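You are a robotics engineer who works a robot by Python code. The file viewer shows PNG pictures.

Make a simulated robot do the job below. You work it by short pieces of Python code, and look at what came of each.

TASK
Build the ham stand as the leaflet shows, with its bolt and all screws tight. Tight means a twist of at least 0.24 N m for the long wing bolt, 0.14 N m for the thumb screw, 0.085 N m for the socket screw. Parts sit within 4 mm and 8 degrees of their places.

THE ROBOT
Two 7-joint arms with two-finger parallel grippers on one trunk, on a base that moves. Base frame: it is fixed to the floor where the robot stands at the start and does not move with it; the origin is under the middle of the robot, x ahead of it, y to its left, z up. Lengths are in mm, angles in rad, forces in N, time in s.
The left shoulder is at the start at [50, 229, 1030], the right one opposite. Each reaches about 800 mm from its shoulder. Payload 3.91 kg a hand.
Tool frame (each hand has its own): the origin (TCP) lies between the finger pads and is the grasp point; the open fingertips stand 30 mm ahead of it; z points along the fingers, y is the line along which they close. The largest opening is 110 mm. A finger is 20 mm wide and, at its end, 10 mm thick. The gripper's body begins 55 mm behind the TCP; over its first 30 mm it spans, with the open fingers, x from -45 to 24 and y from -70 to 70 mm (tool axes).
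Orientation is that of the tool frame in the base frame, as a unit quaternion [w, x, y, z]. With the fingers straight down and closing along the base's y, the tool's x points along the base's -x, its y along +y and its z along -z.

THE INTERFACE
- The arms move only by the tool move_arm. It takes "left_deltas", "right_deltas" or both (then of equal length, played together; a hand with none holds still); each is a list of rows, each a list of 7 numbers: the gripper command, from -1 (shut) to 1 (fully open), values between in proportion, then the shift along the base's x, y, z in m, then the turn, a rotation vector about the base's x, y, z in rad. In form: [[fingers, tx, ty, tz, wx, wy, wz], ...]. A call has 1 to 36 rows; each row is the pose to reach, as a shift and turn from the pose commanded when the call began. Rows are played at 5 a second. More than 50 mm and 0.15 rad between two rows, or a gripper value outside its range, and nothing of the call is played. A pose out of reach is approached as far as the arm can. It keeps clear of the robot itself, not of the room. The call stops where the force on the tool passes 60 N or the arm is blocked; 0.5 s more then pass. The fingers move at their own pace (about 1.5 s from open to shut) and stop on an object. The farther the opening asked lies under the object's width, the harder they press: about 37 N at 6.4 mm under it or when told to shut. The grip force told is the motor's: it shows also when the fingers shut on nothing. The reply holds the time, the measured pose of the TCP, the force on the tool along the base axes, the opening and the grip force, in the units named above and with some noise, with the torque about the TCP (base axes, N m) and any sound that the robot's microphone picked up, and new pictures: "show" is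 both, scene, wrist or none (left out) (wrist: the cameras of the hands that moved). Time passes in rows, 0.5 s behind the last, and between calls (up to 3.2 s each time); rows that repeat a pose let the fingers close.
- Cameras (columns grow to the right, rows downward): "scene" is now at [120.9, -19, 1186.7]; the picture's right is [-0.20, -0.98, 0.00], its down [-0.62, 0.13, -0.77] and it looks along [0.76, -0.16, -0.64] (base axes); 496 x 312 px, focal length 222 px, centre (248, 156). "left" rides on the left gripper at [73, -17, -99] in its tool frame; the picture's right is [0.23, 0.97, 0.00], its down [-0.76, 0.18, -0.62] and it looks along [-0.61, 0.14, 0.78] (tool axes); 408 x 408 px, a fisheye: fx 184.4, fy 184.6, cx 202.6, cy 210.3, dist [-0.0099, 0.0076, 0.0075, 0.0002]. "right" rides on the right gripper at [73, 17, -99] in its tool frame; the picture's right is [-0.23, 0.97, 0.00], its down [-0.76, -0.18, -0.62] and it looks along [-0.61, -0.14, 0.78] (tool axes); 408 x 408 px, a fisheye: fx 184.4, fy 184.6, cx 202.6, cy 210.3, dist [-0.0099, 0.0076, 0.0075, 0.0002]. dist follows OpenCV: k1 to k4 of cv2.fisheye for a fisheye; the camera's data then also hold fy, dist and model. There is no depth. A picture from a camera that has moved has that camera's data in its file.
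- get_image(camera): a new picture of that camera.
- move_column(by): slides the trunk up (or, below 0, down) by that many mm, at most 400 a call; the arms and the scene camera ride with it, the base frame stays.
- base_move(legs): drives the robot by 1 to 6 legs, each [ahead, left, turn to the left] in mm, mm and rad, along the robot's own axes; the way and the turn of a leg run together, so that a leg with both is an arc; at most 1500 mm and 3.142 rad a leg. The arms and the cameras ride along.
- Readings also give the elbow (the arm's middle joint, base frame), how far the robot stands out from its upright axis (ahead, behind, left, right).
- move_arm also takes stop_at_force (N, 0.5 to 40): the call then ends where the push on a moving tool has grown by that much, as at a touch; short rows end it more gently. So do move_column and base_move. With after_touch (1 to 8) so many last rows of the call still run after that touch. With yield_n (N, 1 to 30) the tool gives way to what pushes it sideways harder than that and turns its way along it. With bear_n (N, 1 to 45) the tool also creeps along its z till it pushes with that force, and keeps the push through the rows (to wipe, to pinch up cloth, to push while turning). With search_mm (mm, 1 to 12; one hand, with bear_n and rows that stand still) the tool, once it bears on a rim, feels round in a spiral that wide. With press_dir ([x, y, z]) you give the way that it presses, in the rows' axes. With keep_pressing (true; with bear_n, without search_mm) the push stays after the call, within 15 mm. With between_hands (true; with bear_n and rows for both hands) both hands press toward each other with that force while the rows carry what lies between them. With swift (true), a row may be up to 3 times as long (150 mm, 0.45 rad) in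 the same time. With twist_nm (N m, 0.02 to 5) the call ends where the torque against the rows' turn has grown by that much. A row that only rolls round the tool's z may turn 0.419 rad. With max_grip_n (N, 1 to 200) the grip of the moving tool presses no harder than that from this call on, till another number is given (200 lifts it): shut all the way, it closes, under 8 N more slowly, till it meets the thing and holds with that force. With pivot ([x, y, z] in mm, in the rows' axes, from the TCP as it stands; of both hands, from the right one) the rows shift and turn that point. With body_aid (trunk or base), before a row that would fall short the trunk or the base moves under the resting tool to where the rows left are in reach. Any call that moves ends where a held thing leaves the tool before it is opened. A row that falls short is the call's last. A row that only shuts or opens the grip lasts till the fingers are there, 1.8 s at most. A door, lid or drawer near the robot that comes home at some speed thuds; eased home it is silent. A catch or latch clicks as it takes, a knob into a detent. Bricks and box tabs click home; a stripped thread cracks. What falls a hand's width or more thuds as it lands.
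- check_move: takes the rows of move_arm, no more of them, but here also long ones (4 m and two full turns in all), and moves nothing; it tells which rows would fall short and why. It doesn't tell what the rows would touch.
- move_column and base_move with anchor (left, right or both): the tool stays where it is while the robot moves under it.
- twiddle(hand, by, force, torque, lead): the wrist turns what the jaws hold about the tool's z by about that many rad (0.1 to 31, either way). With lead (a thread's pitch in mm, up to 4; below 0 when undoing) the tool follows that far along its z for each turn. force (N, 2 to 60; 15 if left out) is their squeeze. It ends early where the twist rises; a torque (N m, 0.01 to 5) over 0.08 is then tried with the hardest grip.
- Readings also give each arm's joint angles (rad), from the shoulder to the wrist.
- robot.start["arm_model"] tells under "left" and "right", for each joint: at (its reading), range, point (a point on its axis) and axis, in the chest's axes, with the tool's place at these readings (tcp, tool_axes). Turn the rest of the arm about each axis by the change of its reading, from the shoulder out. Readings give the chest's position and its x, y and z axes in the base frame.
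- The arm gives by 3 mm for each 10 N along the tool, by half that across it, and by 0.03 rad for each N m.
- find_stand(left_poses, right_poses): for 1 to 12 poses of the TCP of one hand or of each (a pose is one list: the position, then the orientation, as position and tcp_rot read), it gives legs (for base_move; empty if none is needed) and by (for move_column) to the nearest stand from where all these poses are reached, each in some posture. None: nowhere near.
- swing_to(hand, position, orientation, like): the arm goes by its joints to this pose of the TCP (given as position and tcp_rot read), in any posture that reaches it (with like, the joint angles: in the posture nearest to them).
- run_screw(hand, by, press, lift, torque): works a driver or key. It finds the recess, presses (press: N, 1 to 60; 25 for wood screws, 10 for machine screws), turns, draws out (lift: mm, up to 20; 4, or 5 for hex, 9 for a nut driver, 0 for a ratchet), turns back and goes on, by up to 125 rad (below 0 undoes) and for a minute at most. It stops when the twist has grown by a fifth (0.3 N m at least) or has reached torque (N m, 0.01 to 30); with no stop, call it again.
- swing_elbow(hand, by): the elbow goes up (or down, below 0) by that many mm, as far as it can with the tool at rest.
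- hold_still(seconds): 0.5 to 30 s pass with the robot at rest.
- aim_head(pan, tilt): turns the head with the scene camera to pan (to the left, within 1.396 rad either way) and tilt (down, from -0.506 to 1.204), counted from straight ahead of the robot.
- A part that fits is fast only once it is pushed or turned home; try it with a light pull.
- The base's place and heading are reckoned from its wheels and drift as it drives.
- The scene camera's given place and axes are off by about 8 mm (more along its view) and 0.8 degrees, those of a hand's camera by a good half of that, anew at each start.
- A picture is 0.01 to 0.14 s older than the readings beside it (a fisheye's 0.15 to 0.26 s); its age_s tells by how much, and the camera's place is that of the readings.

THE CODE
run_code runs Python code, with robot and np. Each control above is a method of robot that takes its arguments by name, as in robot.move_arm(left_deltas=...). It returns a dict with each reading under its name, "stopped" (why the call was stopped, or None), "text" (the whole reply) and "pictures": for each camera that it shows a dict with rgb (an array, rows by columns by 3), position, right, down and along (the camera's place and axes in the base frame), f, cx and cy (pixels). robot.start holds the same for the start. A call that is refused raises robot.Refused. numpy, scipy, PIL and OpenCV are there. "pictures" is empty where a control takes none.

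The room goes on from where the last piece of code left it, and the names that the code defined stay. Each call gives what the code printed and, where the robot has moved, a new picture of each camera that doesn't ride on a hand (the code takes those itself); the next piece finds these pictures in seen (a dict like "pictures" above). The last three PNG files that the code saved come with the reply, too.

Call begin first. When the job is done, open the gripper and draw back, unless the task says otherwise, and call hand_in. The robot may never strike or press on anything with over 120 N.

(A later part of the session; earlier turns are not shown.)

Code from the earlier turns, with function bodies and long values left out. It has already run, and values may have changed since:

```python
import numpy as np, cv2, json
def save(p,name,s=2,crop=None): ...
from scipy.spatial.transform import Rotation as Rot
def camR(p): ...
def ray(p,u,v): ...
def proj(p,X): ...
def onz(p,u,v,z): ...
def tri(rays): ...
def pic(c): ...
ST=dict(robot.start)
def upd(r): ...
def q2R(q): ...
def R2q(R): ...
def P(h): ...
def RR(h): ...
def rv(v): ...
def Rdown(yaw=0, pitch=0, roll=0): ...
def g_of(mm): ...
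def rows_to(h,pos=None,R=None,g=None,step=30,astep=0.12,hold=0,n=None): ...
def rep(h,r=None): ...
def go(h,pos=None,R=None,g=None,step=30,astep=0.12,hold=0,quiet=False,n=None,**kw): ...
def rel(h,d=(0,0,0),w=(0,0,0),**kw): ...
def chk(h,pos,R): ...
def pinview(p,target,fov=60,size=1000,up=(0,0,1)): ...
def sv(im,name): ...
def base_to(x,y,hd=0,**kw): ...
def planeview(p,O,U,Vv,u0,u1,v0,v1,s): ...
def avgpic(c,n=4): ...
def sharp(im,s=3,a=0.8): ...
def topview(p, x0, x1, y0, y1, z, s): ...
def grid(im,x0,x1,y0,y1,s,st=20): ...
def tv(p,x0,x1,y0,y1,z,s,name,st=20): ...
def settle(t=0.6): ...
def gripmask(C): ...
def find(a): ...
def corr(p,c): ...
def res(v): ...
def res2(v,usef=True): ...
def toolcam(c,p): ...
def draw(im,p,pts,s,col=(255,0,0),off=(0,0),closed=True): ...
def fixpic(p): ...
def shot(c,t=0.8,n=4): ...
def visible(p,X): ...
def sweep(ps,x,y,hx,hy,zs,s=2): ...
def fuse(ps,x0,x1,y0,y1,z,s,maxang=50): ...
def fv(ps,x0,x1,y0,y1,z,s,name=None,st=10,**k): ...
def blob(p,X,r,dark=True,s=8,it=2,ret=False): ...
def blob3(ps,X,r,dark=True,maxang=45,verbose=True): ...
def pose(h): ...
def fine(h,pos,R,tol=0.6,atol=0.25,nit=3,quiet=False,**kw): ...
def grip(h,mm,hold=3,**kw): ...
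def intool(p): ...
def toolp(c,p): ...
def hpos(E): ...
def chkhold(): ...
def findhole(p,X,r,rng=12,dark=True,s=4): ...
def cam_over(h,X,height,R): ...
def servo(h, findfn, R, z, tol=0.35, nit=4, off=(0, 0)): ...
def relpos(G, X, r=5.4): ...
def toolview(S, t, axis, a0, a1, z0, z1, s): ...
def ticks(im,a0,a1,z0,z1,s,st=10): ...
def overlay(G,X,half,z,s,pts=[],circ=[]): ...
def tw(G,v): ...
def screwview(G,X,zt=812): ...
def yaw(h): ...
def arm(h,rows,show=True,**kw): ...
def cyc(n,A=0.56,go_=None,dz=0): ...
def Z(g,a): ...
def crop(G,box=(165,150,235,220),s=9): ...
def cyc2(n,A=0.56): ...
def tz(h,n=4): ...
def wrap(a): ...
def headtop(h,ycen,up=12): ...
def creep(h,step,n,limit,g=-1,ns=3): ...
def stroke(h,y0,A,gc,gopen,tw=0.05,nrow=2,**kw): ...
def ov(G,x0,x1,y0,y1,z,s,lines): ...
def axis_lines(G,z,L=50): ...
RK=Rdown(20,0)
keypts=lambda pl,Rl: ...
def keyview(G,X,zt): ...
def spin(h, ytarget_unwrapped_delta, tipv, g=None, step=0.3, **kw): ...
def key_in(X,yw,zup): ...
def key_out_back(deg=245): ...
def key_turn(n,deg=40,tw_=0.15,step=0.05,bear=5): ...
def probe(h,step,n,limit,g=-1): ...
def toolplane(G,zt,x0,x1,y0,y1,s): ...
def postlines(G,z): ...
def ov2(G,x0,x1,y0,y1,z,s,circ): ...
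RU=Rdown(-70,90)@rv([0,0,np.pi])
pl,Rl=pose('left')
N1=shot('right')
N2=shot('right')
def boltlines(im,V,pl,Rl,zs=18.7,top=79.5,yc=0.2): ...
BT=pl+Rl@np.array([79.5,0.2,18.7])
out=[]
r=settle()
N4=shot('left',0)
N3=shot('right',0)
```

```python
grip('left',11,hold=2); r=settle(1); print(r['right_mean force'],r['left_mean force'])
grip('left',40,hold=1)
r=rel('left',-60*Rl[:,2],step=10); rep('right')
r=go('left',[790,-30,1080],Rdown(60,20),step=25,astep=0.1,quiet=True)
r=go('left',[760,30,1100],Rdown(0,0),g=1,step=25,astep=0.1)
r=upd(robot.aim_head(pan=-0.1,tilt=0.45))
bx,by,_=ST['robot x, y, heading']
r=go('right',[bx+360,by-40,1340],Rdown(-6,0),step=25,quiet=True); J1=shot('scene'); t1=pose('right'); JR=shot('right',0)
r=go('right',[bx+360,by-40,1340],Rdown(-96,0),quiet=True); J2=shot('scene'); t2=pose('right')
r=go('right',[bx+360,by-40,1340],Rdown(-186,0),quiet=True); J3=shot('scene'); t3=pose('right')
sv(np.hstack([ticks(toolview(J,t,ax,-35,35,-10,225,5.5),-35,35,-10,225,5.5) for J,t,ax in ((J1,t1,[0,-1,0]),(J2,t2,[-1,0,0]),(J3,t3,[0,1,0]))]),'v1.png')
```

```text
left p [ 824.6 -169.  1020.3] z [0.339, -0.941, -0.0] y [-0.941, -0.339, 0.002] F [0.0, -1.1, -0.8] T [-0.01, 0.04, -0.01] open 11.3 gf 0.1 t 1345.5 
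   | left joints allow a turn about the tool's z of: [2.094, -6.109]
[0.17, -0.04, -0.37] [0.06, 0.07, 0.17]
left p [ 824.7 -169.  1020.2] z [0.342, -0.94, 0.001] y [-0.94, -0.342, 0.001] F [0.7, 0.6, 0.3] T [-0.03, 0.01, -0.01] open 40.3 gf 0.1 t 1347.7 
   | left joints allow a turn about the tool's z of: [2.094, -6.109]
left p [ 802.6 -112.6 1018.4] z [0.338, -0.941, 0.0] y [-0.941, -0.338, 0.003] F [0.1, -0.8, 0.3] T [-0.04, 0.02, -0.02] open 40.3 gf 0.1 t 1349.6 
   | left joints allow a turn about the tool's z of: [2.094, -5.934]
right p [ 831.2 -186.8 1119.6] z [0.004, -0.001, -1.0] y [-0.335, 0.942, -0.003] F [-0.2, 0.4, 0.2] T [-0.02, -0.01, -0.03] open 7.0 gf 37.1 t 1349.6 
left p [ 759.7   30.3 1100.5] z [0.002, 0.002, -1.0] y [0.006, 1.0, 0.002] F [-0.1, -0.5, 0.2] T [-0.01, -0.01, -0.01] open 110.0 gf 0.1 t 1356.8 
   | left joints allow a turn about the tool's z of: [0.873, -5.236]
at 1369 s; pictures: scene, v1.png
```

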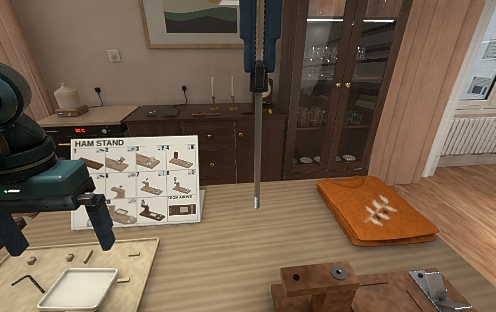

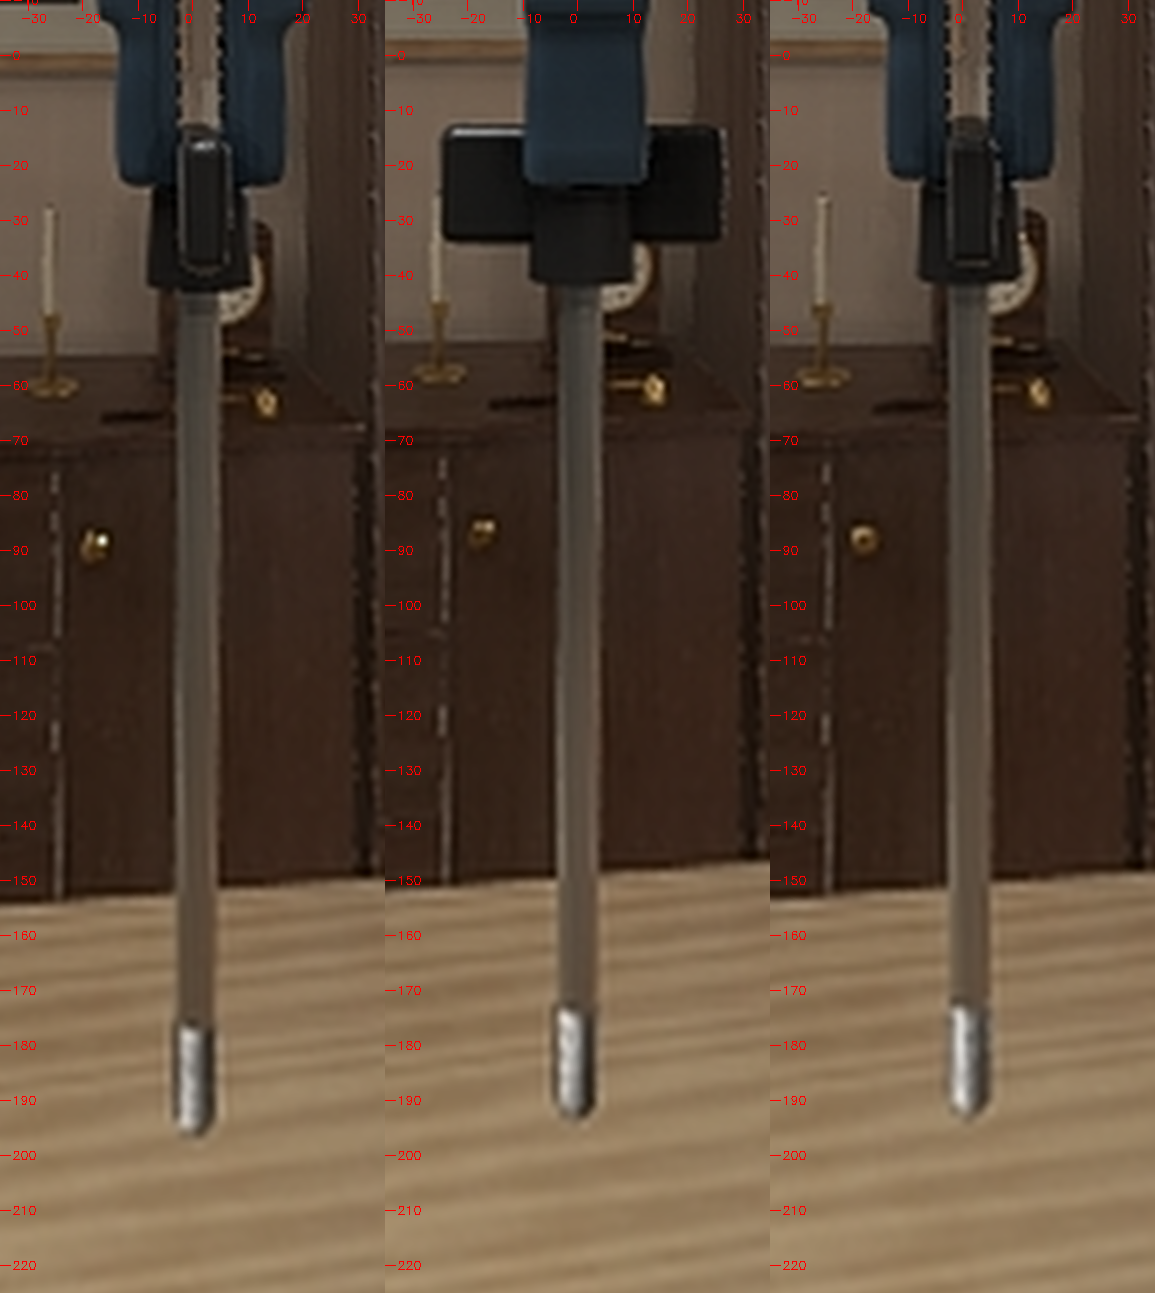

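```python
BO=np.array([1.0,0.3,207.]); R=Rdown(2,0)
r=go('right',[760,-330,1260],Rdown(-90,0),quiet=True)
r=go('right',[830,-420,1200],R,quiet=True); r=upd(robot.aim_head(pan=-0.4,tilt=0.7)); A1=shot('right')
r=go('right',[773,-403,1180],R,step=12,quiet=True); A2=shot('right')
def boltov(G,z=950.5):
    t=tw(G,BO); print('tip',t); return ov2(G,735,815,-450,-350,z,9,[([t[0],t[1],z],4,(0,255,0)),(t,3,(255,0,0))])
sv(np.hstack([boltov(G) for G in (A1,A2)]),'v1.png')
```

```text
tip [ 829.86 -421.28  992.68]
tip [ 771.94 -402.84  973.51]
at 1380 s; pictures: scene, v1.png
```

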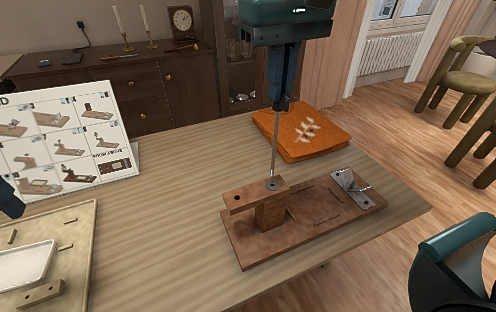

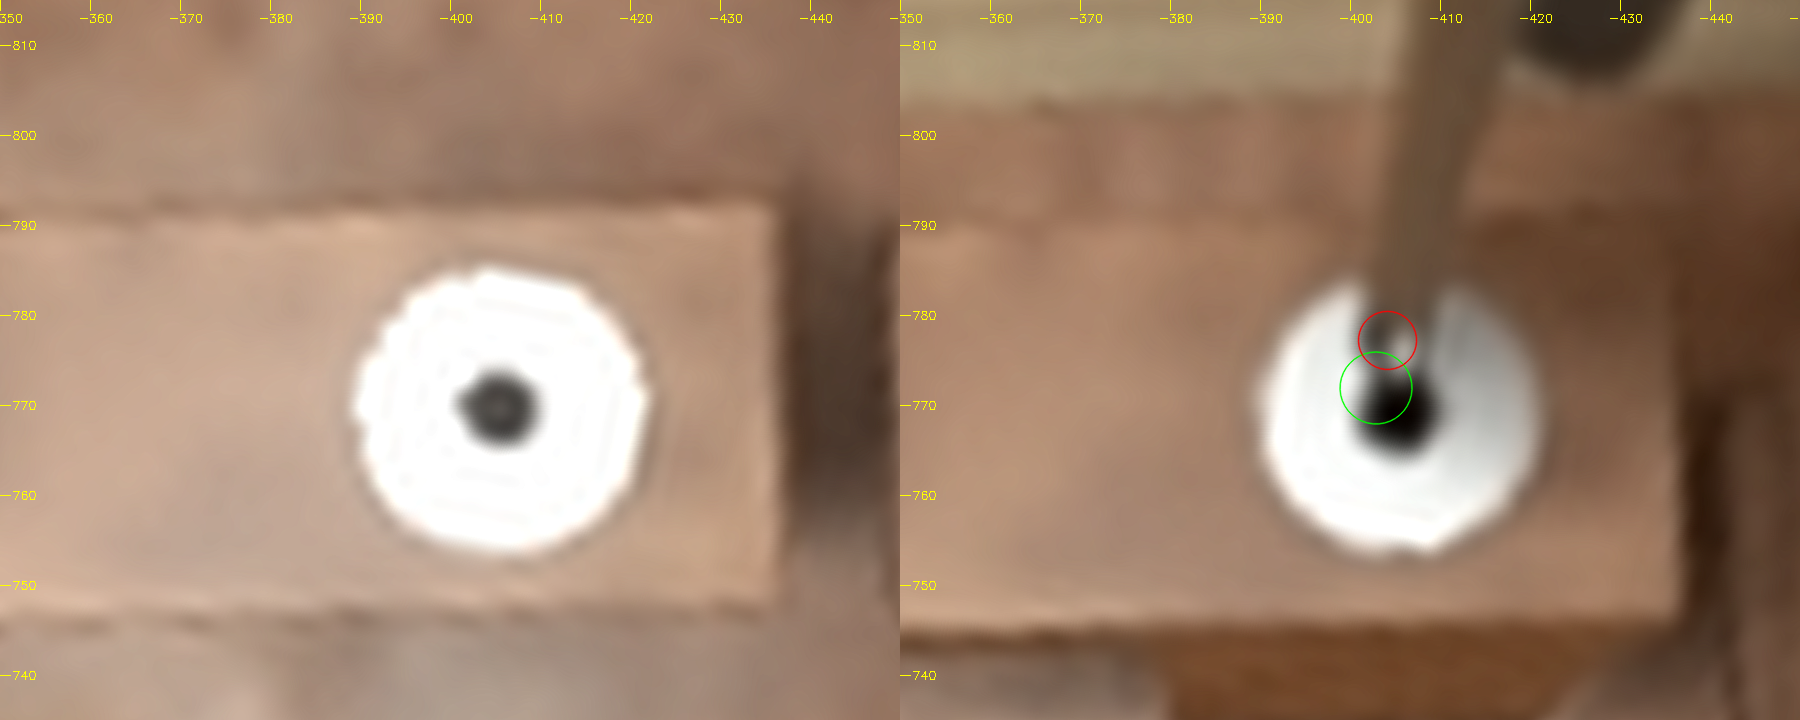

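```python
r=rel('right',[-2.4,-1.3,-17],step=5,stop_at_force=2.5); A3=shot('right')
r=go('left',[760,-150,1080],Rdown(-45,30),quiet=True)
r=go('left',[768,-290,1010],Rdown(-88,50),step=15,stop_at_force=4); A4=shot('left')
t=tw(A3,BO); V=pinview(A4,[769.5,-405.4,955],25,720); im=V['rgb'].copy(); draw(im,V,[t,t+[0,0,40]],1,closed=False)
sv(np.hstack([boltov(A3),im]),'v1.png')
```

```text
right p [ 770.1 -403.9 1163.9] z [0.002, -0.004, -1.0] y [-0.038, 0.999, -0.004] F [-0.1, 0.0, -0.8] T [0.04, 0.03, 0.04] open 7.0 gf 37.4 t 1381.3 
   | right joints allow a turn about the tool's z of: [5.411, -0.873]
left p [ 766.4 -267.8 1021.6] z [0.098, -0.724, -0.683] y [0.989, 0.147, -0.015] F [0.2, 0.3, 0.6] T [-0.04, 0.01, -0.02] open 110.0 gf 0.1 t 1390.2 
   | left hand out of reach, approached as far as the arm can: row 10 (row 10: joint 7 at its end (1 is at the shoulder); short by 10.0 mm and 0.052 rad)
   | left joints allow a turn about the tool's z of: [0.0, -5.934]
tip [ 769.51 -404.27  957.3 ]
at 1391 s; pictures: scene, v1.png
```

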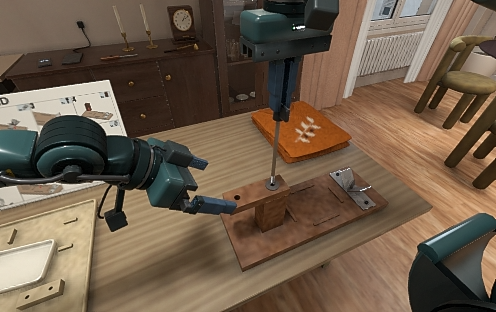

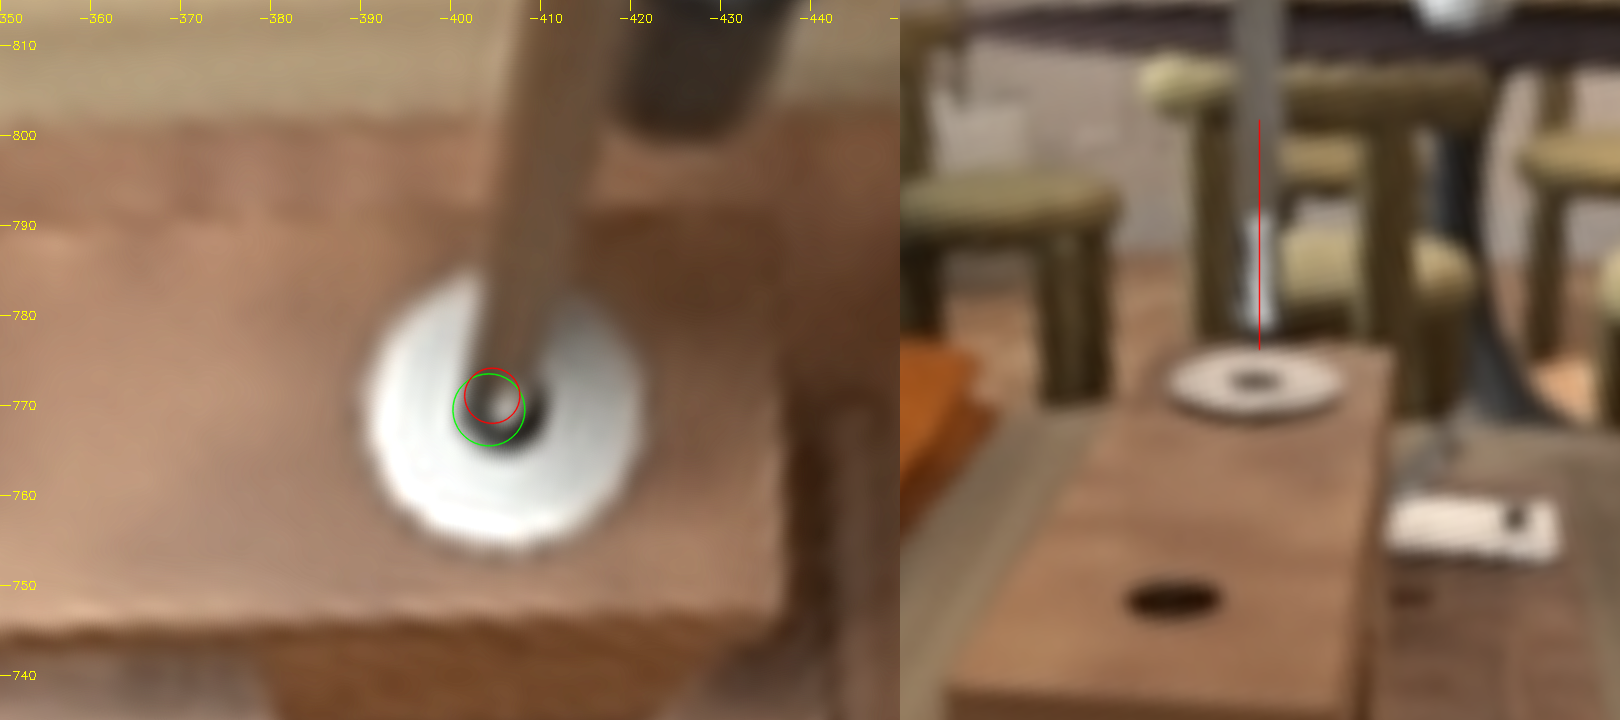

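```python
rel('right',[0.7,0,0],quiet=True)
r=rel('right',[0,0,-30],step=1,stop_at_force=2.5); r=settle(); print(P('right'),r['right_mean force'],ST['right_wrist_torque'])
A4=shot('left',0); sv(pinview(A4,[769.5,-405.4,955],25,720),'v1.png')
```

```text
right p [ 771.7 -402.1 1154.1] z [0.0, -0.004, -1.0] y [-0.038, 0.999, -0.004] F [-1.0, -0.3, 0.4] T [0.05, 0.06, 0.0] open 7.0 gf 37.0 t 1394.7 STOP: stopped in row 13 (right hand): the force on the tool changed by as much as was asked; the commanded pose now lies on the row's line, as far along as the tool got
   | right joints allow a turn about the tool's z of: [5.411, -0.873]
   | stopped in row 13 (right hand): the force on the tool changed by as much as was asked; the commanded pose now lies on the row's line, as far along as the tool got
[ 771.7 -402.1 1154.1] [0.23, 0.55, 0.1] [0.04, 0.01, 0.02]
at 1395 s; pictures: scene, v1.png
```

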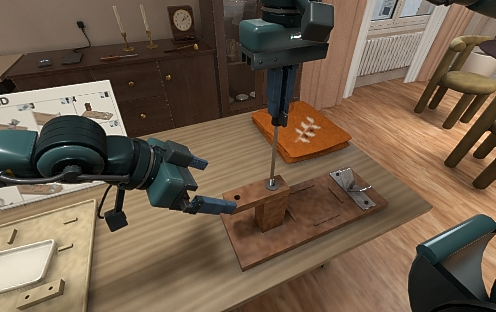

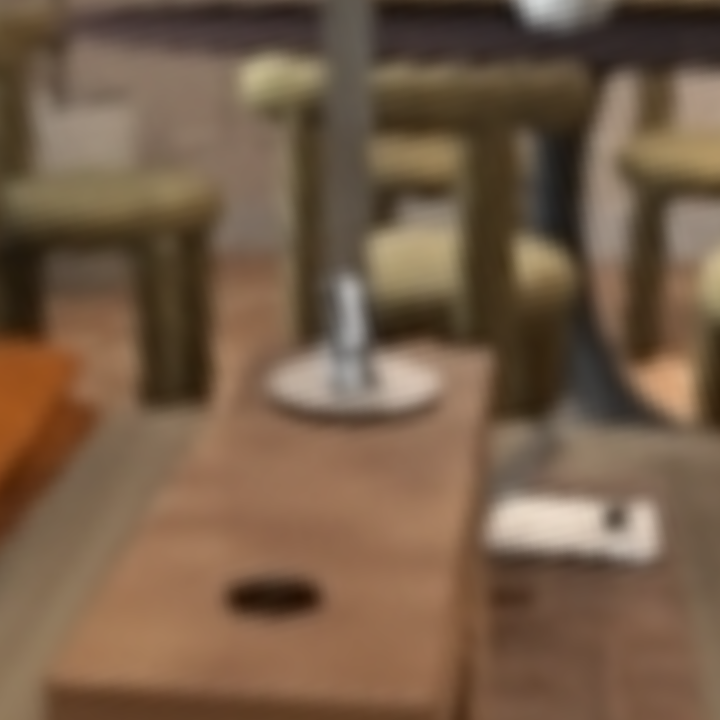

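```python
A5=shot('right'); 
t=tw(A5,BO); print(t); sv(ov2(A5,745,795,-430,-380,950.5,16,[([t[0],t[1],950.5],4,(0,255,0))]),'v1.png')
```

```text
[ 770.71 -402.68  947.47]
at 1396 s; pictures: scene, v1.png
```

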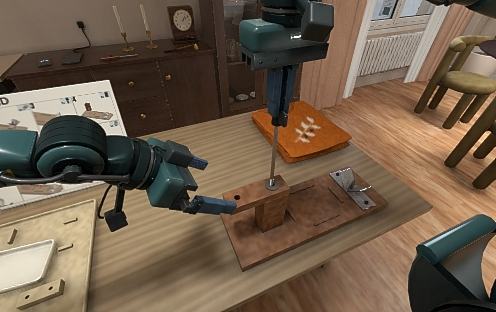

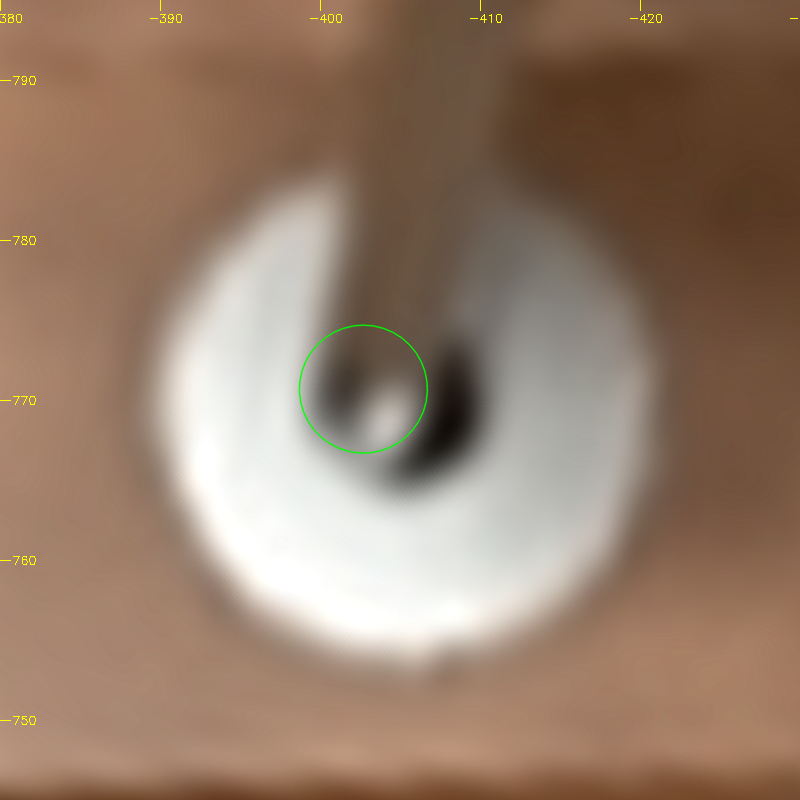

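```python
r=rel('right',[-1.0,-1.5,0.3],quiet=True,hold=2); print(P('right'),r['right_mean force'])
r=rel('right',[0,0,-24],step=1,stop_at_force=3); r=settle(); print(P('right'),r['right_mean force'],ST['right_wrist_torque'])
A4=shot('left',0); A5=shot('right',0); t=tw(A5,BO)
sv(np.hstack([pinview(A4,[769.5,-405.4,955],25,800)['rgb'],ov2(A5,745,795,-430,-380,950.5,16,[([t[0],t[1],950.5],4,(0,255,0))])]),'v1.png')
```

```text
[ 770.4 -403.9 1154.2] [0.27, 0.02, -0.25]
right p [ 770.3 -404.9 1129.8] z [0.002, -0.004, -1.0] y [-0.038, 0.999, -0.004] F [0.5, -0.3, -0.5] T [-0.02, 0.0, -0.01] open 7.0 gf 36.8 t 1401.9 
   | right joints allow a turn about the tool's z of: [5.411, -0.873]
[ 770.3 -404.9 1129.7] [-0.17, 0.38, -0.76] [0.01, 0.0, 0.02]
at 1403 s; pictures: scene, v1.png
```

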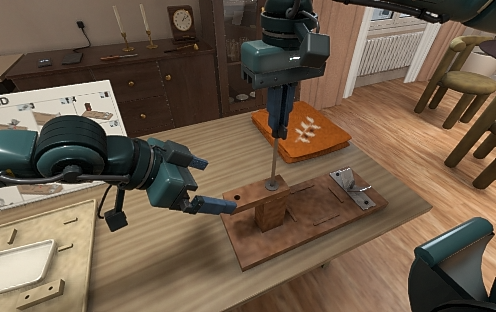

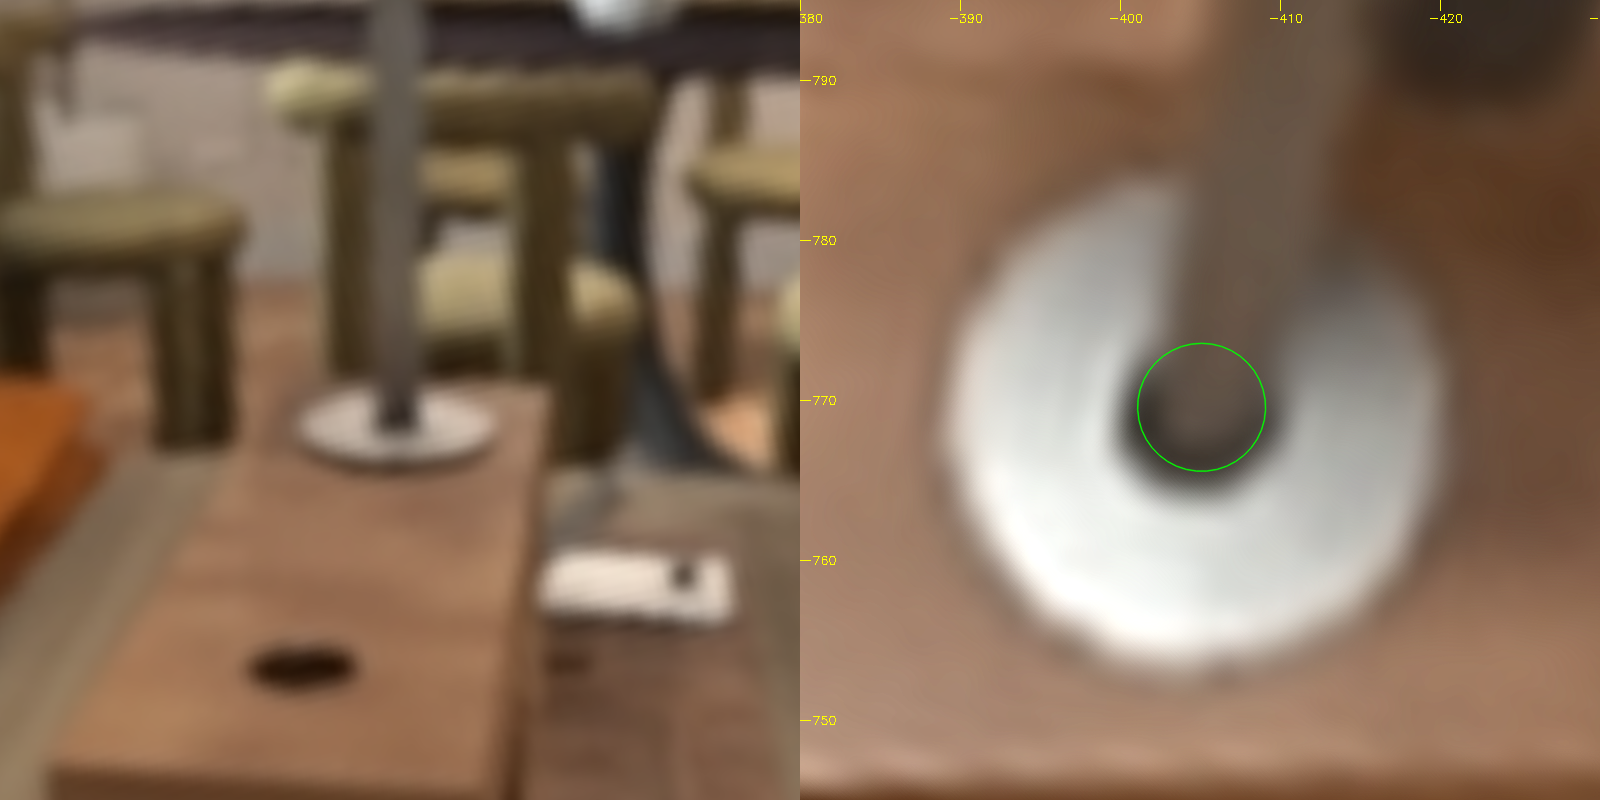

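```python
print(ST.keys())
rep('right'); rep('left')
```

```text
dict_keys(['stopped', 'text', 't', 'left_position', 'left_tcp_rot', 'left_ft_force', 'left_wrist_torque', 'left_opening', 'left_gripper_force', 'left_joint angles', 'left_elbow', 'right_position', 'right_tcp_rot', 'right_ft_force', 'right_wrist_torque', 'right_opening', 'right_gripper_force', 'right_joint angles', 'right_elbow', 'trunk travel left (down, up)', 'robot x, y, heading', 'stands out', 'chest position', 'chest axes', 'head pan, tilt', 'pictures', 'arm_model', "left joints allow a turn about the tool's z of", "right joints allow a turn about the tool's z of", 'right hand out of reach, approached as far as the arm can', 'left_mean force', 'right_mean force', 'stopped in row 14 (right hand)', 'stopped in row 13 (right hand)', 'stopped in row 16 (right hand)', 'stopped in row 8 (right hand)', 'stopped in row 17 (right hand)', 'stopped in row 10 (right hand)', 'stopped in row 15 (right hand)', 'stopped in row 5 (right hand)', 'stopped in row 19 (right hand)', 'stopped in row 21 (right hand)', 'stopped in row 3 (right hand)', 'stopped in row 4 (right hand)', 'stopped in row 13 (left hand)', 'turned', 'stopped in row 12 (right hand)', 'stopped in row 15 (left hand)', 'stopped in row 22 (right hand)', 'stopped in row 20 (right hand)', 'stopped in row 9 (right hand)', 'left hand out of reach, approached as far as the arm can'])
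right p [ 770.3 -404.9 1129.7] z [0.002, -0.004, -1.0] y [-0.038, 0.999, -0.004] F [0.3, 0.7, -0.7] T [0.01, 0.0, 0.02] open 7.0 gf 37.2 t 1402.5 
left p [ 766.2 -267.7 1021.7] z [0.097, -0.724, -0.683] y [0.989, 0.146, -0.014] F [0.4, -0.3, 0.0] T [0.02, -0.01, 0.01] open 110.0 gf 0.2 t 1402.5
at 1403 s; pictures: none, as the robot has not moved
```

```python
print(chk('left',[760,-150,1080],Rdown(-45,30)))
r=rel('left',(0,50,10))
G=shot('left'); save(G,'l.png',2)
r=go('left',[760,-150,1080],Rdown(-45,30))
r=go('left',[760,30,1100],Rdown(0,0))
rep('right')
```

```text
every row is in reach
None
left p [ 765.4 -265.4 1021.3] z [0.098, -0.724, -0.683] y [0.989, 0.147, -0.015] F [0.1, -0.4, -0.1] T [-0.02, 0.03, 0.0] open 110.0 gf 0.1 t 1403.0 
   | left hand out of reach, approached as far as the arm can: row 1 (row 1: joint 7 at its end (1 is at the shoulder); short by 24.0 mm and 0.0 rad)
   | left joints allow a turn about the tool's z of: [0.0, -5.934]
left p [ 759.6 -150.3 1081.9] z [0.359, -0.35, -0.865] y [0.704, 0.71, 0.004] F [0.3, -0.6, 0.6] T [0.0, 0.0, -0.03] open 110.0 gf 0.1 t 1405.5 
   | left joints allow a turn about the tool's z of: [0.698, -5.236]
left p [ 762.2   30.  1099.5] z [0.0, 0.0, -1.0] y [-0.004, 1.0, 0.0] F [-0.3, 0.2, 0.0] T [-0.03, 0.0, -0.01] open 110.0 gf 0.0 t 1407.7 
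   | left joints allow a turn about the tool's z of: [0.873, -5.236]
right p [ 770.3 -405.  1129.7] z [0.002, -0.004, -1.0] y [-0.038, 0.999, -0.004] F [1.0, -0.2, -0.2] T [-0.03, 0.0, 0.04] open 7.0 gf 36.4 t 1407.7
at 1408 s; pictures: scene, l.png
```

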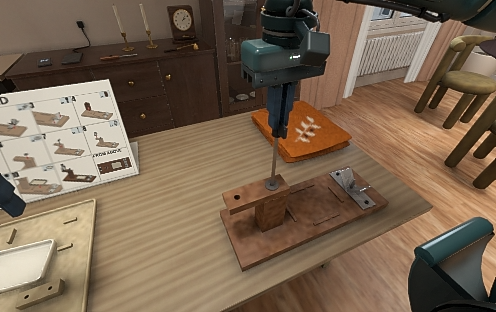

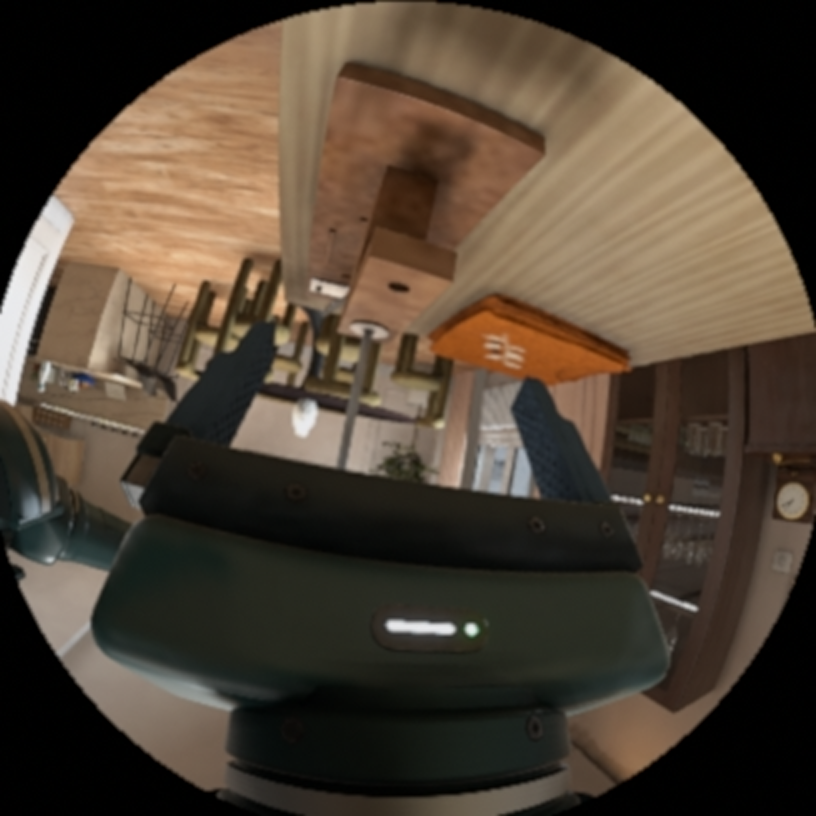

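```python
R0=RR('right').copy()
for zt in [1100,1070,1040,1022]:
    r=go('right',[770.3,-405,zt],R0,step=3,stop_at_force=4)
    if r['stopped']: break
G=shot('right'); save(G,'r.png',2)
```

```text
right p [ 769.1 -404.3 1099. ] z [0.004, -0.006, -1.0] y [-0.038, 0.999, -0.006] F [-0.7, 0.8, -0.5] T [0.03, -0.02, -0.02] open 7.0 gf 37.1 t 1410.2 
   | right joints allow a turn about the tool's z of: [5.411, -0.873]
right p [ 771.8 -405.6 1071.3] z [0.002, -0.004, -1.0] y [-0.038, 0.999, -0.004] F [0.7, -0.6, -1.2] T [0.01, -0.03, 0.03] open 7.0 gf 37.2 t 1412.5 
   | right joints allow a turn about the tool's z of: [5.236, -0.873]
right p [ 769.3 -403.8 1040.1] z [0.004, 0.0, -1.0] y [-0.04, 0.999, -0.0] F [1.7, -0.1, -1.1] T [-0.06, -0.15, -0.01] open 7.0 gf 37.0 t 1415.1 
   | right joints allow a turn about the tool's z of: [5.236, -0.873]
right p [ 770.8 -405.1 1020.9] z [-0.002, 0.002, -1.0] y [-0.038, 0.999, 0.002] F [-0.1, -0.1, -0.7] T [0.02, 0.03, -0.02] open 7.0 gf 36.9 t 1416.8 
   | right joints allow a turn about the tool's z of: [5.236, -0.873]
at 1418 s; pictures: scene, r.png
```

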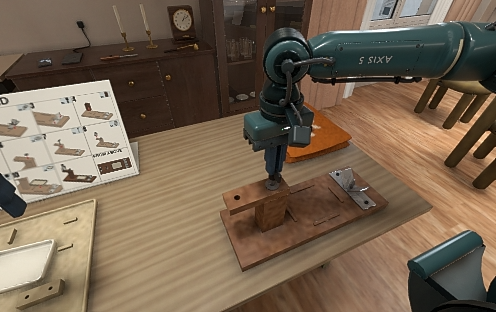

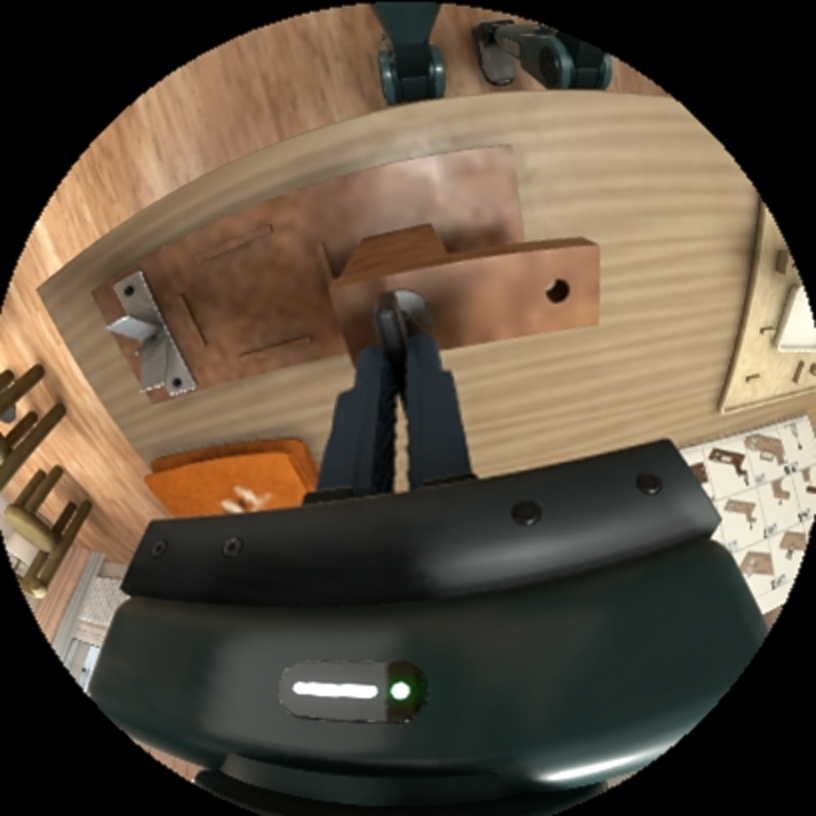

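```python
r=go('right',[770.4,-405,1000],R0,step=1,stop_at_force=3.5)
r=settle(1.0); print(r['right_mean force'],P('right'))
```

```text
right p [ 770.3 -406.  1005.1] z [-0.002, -0.004, -1.0] y [-0.032, 0.999, -0.004] F [-0.1, 0.5, 0.2] T [0.12, -0.06, 0.04] open 7.0 gf 37.0 t 1421.8 STOP: stopped in row 19 (right hand): the force on the tool changed by as much as was asked; the commanded pose now lies on the row's line, as far along as the tool got
   | right joints allow a turn about the tool's z of: [5.061, -0.873]
   | stopped in row 19 (right hand): the force on the tool changed by as much as was asked; the commanded pose now lies on the row's line, as far along as the tool got
[0.07, 0.42, 0.08] [ 770.3 -406.  1005.1]
at 1423 s; pictures: scene
```

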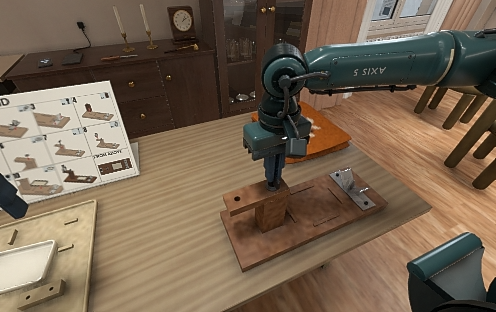

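```python
r=arm('right',[Z(-1,0)]*4,bear_n=4)
r=arm('right',[Z(-1,-0.15*(i+1)) for i in range(10)],bear_n=4,twist_nm=0.15)
r=arm('right',[Z(-1,-0.15*(i+1)) for i in range(10)],bear_n=4,twist_nm=0.15)
G=shot('right'); save(G,'r.png',2)
```

```text
right p [ 770.3 -406.  1005.1] z [-0.002, -0.004, -1.0] y [-0.032, 0.999, -0.004] F [0.0, 1.3, 4.8] T [0.09, 0.01, -0.02] open 7.0 gf 37.0 t 1423.8 
   | right joints allow a turn about the tool's z of: [5.061, -0.873]
   yaw 1.8 [0.78, 1.37, 2.75]
right p [ 769.9 -405.9 1004.5] z [-0.008, -0.0, -1.0] y [0.994, 0.105, -0.008] F [0.2, -0.8, 3.9] T [0.0, 0.01, 0.04] open 7.0 gf 37.3 t 1426.2 
   | right joints allow a turn about the tool's z of: [3.491, -2.443]
   yaw -84.0 
right p [ 769.  -405.5 1004.8] z [0.001, 0.006, -1.0] y [0.171, -0.985, -0.006] F [1.1, -0.2, 4.2] T [-0.03, -0.04, 0.04] open 7.0 gf 36.9 t 1428.6 
   | right joints allow a turn about the tool's z of: [2.094, -3.84]
   yaw -170.1
at 1429 s; pictures: scene, r.png
```

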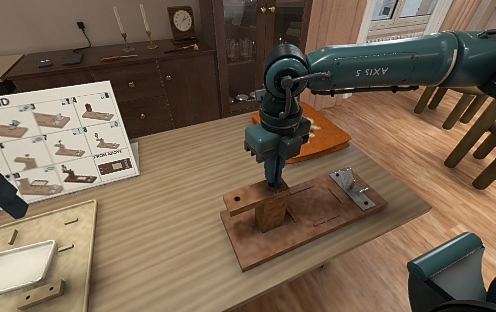

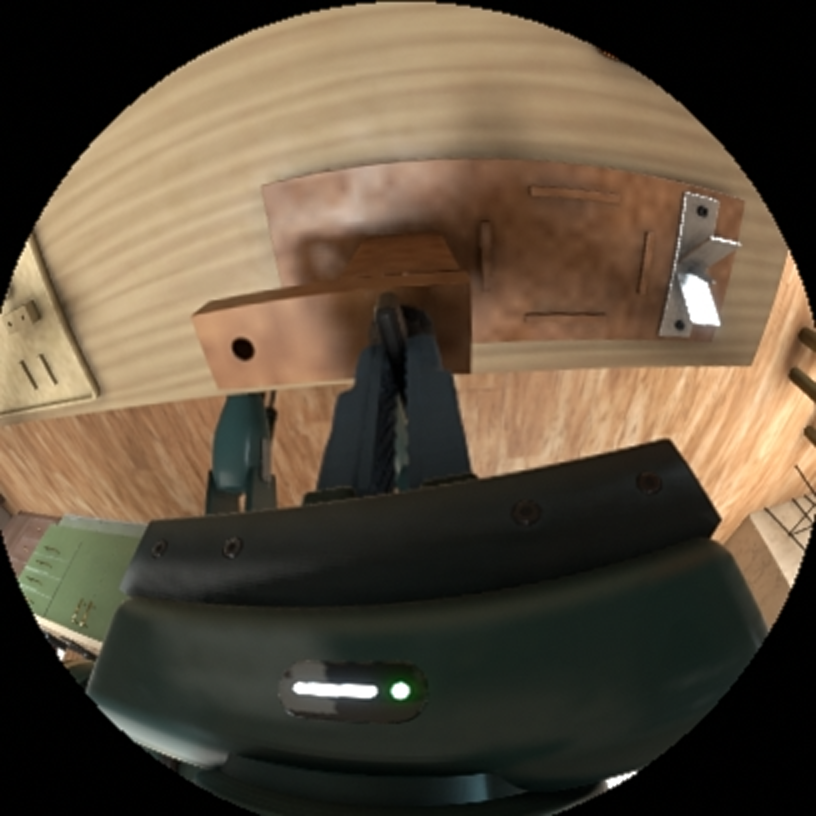

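```python
r=arm('right',[Z(-1,-0.15*(i+1)) for i in range(10)],bear_n=4,twist_nm=0.15)
z0=P('right')[2]
r=rel('right',(0,0,4),step=0.7,stop_at_force=6)
r=settle(0.8); print(r['right_mean force'],P('right'),z0)
```

```text
right p [ 770.3 -405.3 1003.9] z [0.004, -0.001, -1.0] y [-0.97, -0.244, -0.004] F [0.0, 2.9, 3.2] T [-0.01, 0.03, 0.02] open 7.0 gf 36.9 t 1431.8 
   | right joints allow a turn about the tool's z of: [0.524, -5.411]
   yaw 104.1 
right p [ 770.4 -405.3 1004. ] z [0.003, 0.0, -1.0] y [-0.969, -0.246, -0.003] F [0.1, -0.6, -1.5] T [-0.03, 0.02, -0.02] open 7.0 gf 37.2 t 1433.6 STOP: stopped in row 6 (right hand): the force on the tool changed by as much as was asked; the commanded pose now lies on the row's line, as far along as the tool got
   | right joints allow a turn about the tool's z of: [0.524, -5.411]
   | stopped in row 6 (right hand): the force on the tool changed by as much as was asked; the commanded pose now lies on the row's line, as far along as the tool got
[-0.15, 0.23, -0.48] [ 770.4 -405.3 1003.9] 1003.9
at 1434 s; pictures: scene
```

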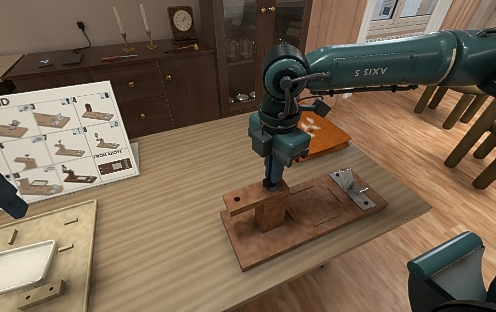

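```python
def halfstroke(h,C,z,gopen,lead=0.6,tw_=0.1,back=180,A=180,step=0.2):
    # open, go back by 'back' deg, shut, turn A deg clockwise
    go_=g_of(gopen)
    arm(h,[Z(go_,0),Z(go_,0)],show=False)
    d=(np.array([C[0],C[1],z])-P(h))/1000
    zt=RR(h)[:,2]; tilt=np.cross(zt,[0,0,-1])
    b=np.radians(back); n=int(np.ceil(b/0.3))
    rows=[]
    for i in range(n):
        f=(i+1)/n
        w=Rot.from_matrix(rv([0,0,b*f])@rv(tilt*f)).as_rotvec()
        rows.append([go_,*(d*f),*w])
    rows+= [rows[-1],[-1]+rows[-1][1:],[-1]+rows[-1][1:]]
    try: arm(h,rows,show=False)
    except robot.Refused as e:
        print('refused',e); raise
    y0=yaw(h); p0=P(h).copy(); f0=ST[h+'_ft_force']; t0=ST[h+'_wrist_torque']; o0=ST[h+'_opening']
    a=np.radians(A); n=int(np.ceil(a/step))
    r=arm(h,[[-1,0,0,-lead/1000*(i+1)/n*A/180,0,0,-a*(i+1)/n] for i in range(n)],show=False,twist_nm=tw_)
    print('yaw %.1f -> %.1f'%(y0,yaw(h)),'p',p0,P(h),'F',f0,ST[h+'_ft_force'],'Tz',t0[2],ST[h+'_wrist_torque'][2],'open',o0,ST[h+'_opening'],(r['stopped'] or '')[:150],[l for l in r['text'].split('\n') if 'sound' in l or 'heard' in l or 'micro' in l])
    return r
CB=(769.8,-405.4)
try:
    r=halfstroke('right',CB,1004.3,70,step=0.14)
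except Exception as e: print(e)
```

```text
yaw -75.7 -> 104.0 p [ 770.4 -406.  1004.7] [ 769.6 -404.5 1003.9] F [1.3, 0.9, 0.6] [1.8, 2.0, 3.9] Tz 0.0 0.02 open 7.0 7.0  []
at 1445 s; pictures: scene
```

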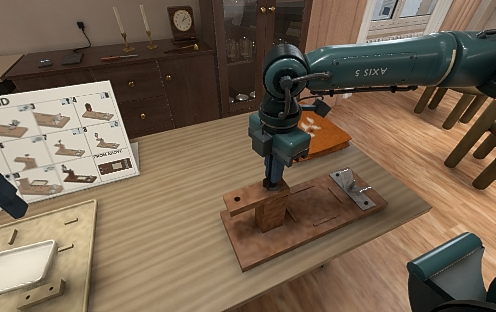

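```python
z=1003.9
for k in range(5):
    r=halfstroke('right',CB,z,70,step=0.14,back=wrap(-75.7-yaw('right'))%360)
    z-=0.6
    if r['stopped']: break
G=shot('right'); save(G,'r.png',2)
```

```text
yaw -75.5 -> 104.2 p [ 770.2 -404.  1004. ] [ 771.8 -406.2 1003.1] F [2.2, -0.8, -0.7] [4.3, -4.2, 1.5] Tz -0.02 0.0 open 7.0 7.0  []
yaw -75.4 -> 104.6 p [ 768.9 -404.1 1004.7] [ 770.1 -406.3 1002.9] F [5.0, 1.7, -0.4] [6.2, -8.7, 1.1] Tz -0.01 0.02 open 7.0 7.0  []
yaw -75.6 -> 104.0 p [ 769.  -402.1 1002.5] [ 769.1 -405.8 1003.2] F [3.7, 1.2, 0.5] [4.2, -10.7, 0.7] Tz 0.0 0.02 open 6.9 6.9  []
yaw -75.8 -> 104.4 p [ 768.3 -402.2 1001.3] [ 768.7 -403.7 1000.5] F [1.2, -0.1, 2.7] [2.1, -5.5, 0.5] Tz -0.02 0.01 open 7.0 7.0  []
yaw -75.3 -> 104.4 p [ 768.9 -404.8 1001.7] [ 769.  -402.5 1001.5] F [-2.0, -0.3, -0.4] [-3.1, 0.1, -0.1] Tz -0.01 0.02 open 7.0 7.0  []
at 1500 s; pictures: scene, r.png
```

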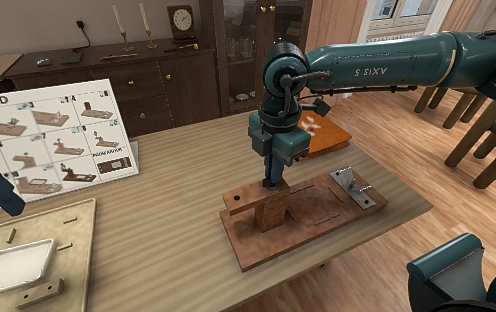

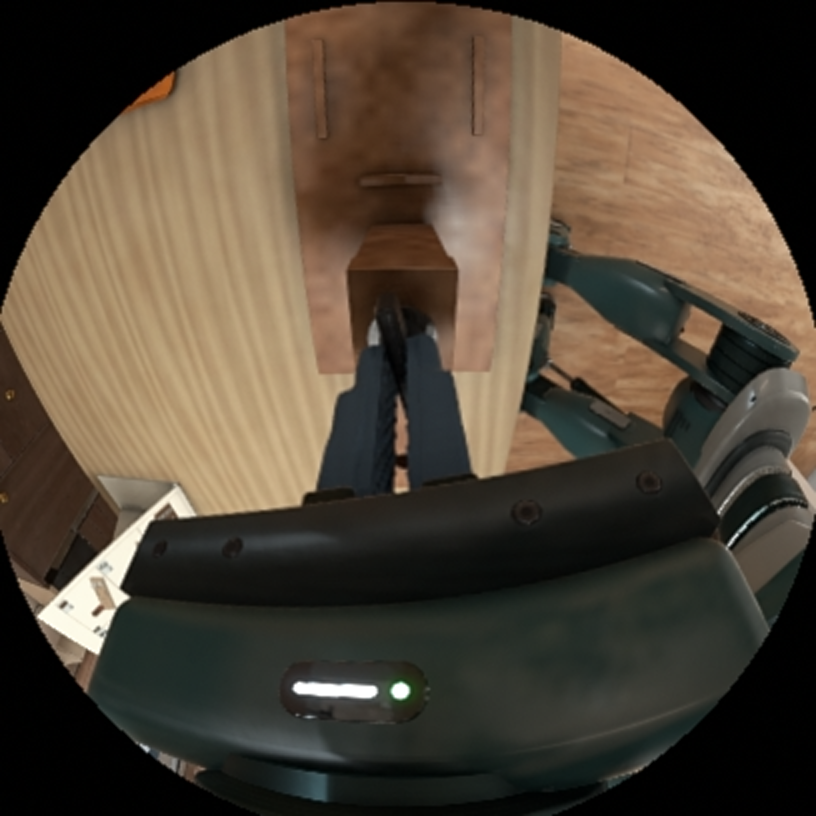

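```python
r=grip('right',70)
r=spin('right',180,[0,0,0])
r=fine('right',[769.5,-404,1003],Rdown(-75.7))
G=shot('right')
tv(G,720,820,-455,-355,950.5,8,'a.png',10)
tv(G,660,880,-480,-280,807,4,'b.png',20)
save(G,'r.png',2)
```

```text
right p [ 769.  -404.1 1000.9] z [0.002, 0.006, -1.0] y [-0.968, -0.253, -0.004] F [-0.1, 1.0, 0.5] T [0.02, -0.02, 0.02] open 69.9 gf 0.0 t 1501.8 
   | right joints allow a turn about the tool's z of: [0.524, -5.411]
right p [ 768.9 -404.  1000.8] z [0.002, -0.007, -1.0] y [0.968, 0.251, 0.001] F [-0.1, 0.3, 0.1] T [-0.01, -0.02, -0.02] open 69.9 gf 0.0 t 1504.5 
   | right joints allow a turn about the tool's z of: [3.665, -2.269]
   yaw -75.5 
fine right [ 769.24 -403.81 1003.25] err [ 0.26 -0.19 -0.25] [-0.08  0.21 -0.02] F [-0.36, 0.25, 0.16] open 69.9
at 1507 s; pictures: scene, a.png, b.png, r.png
```

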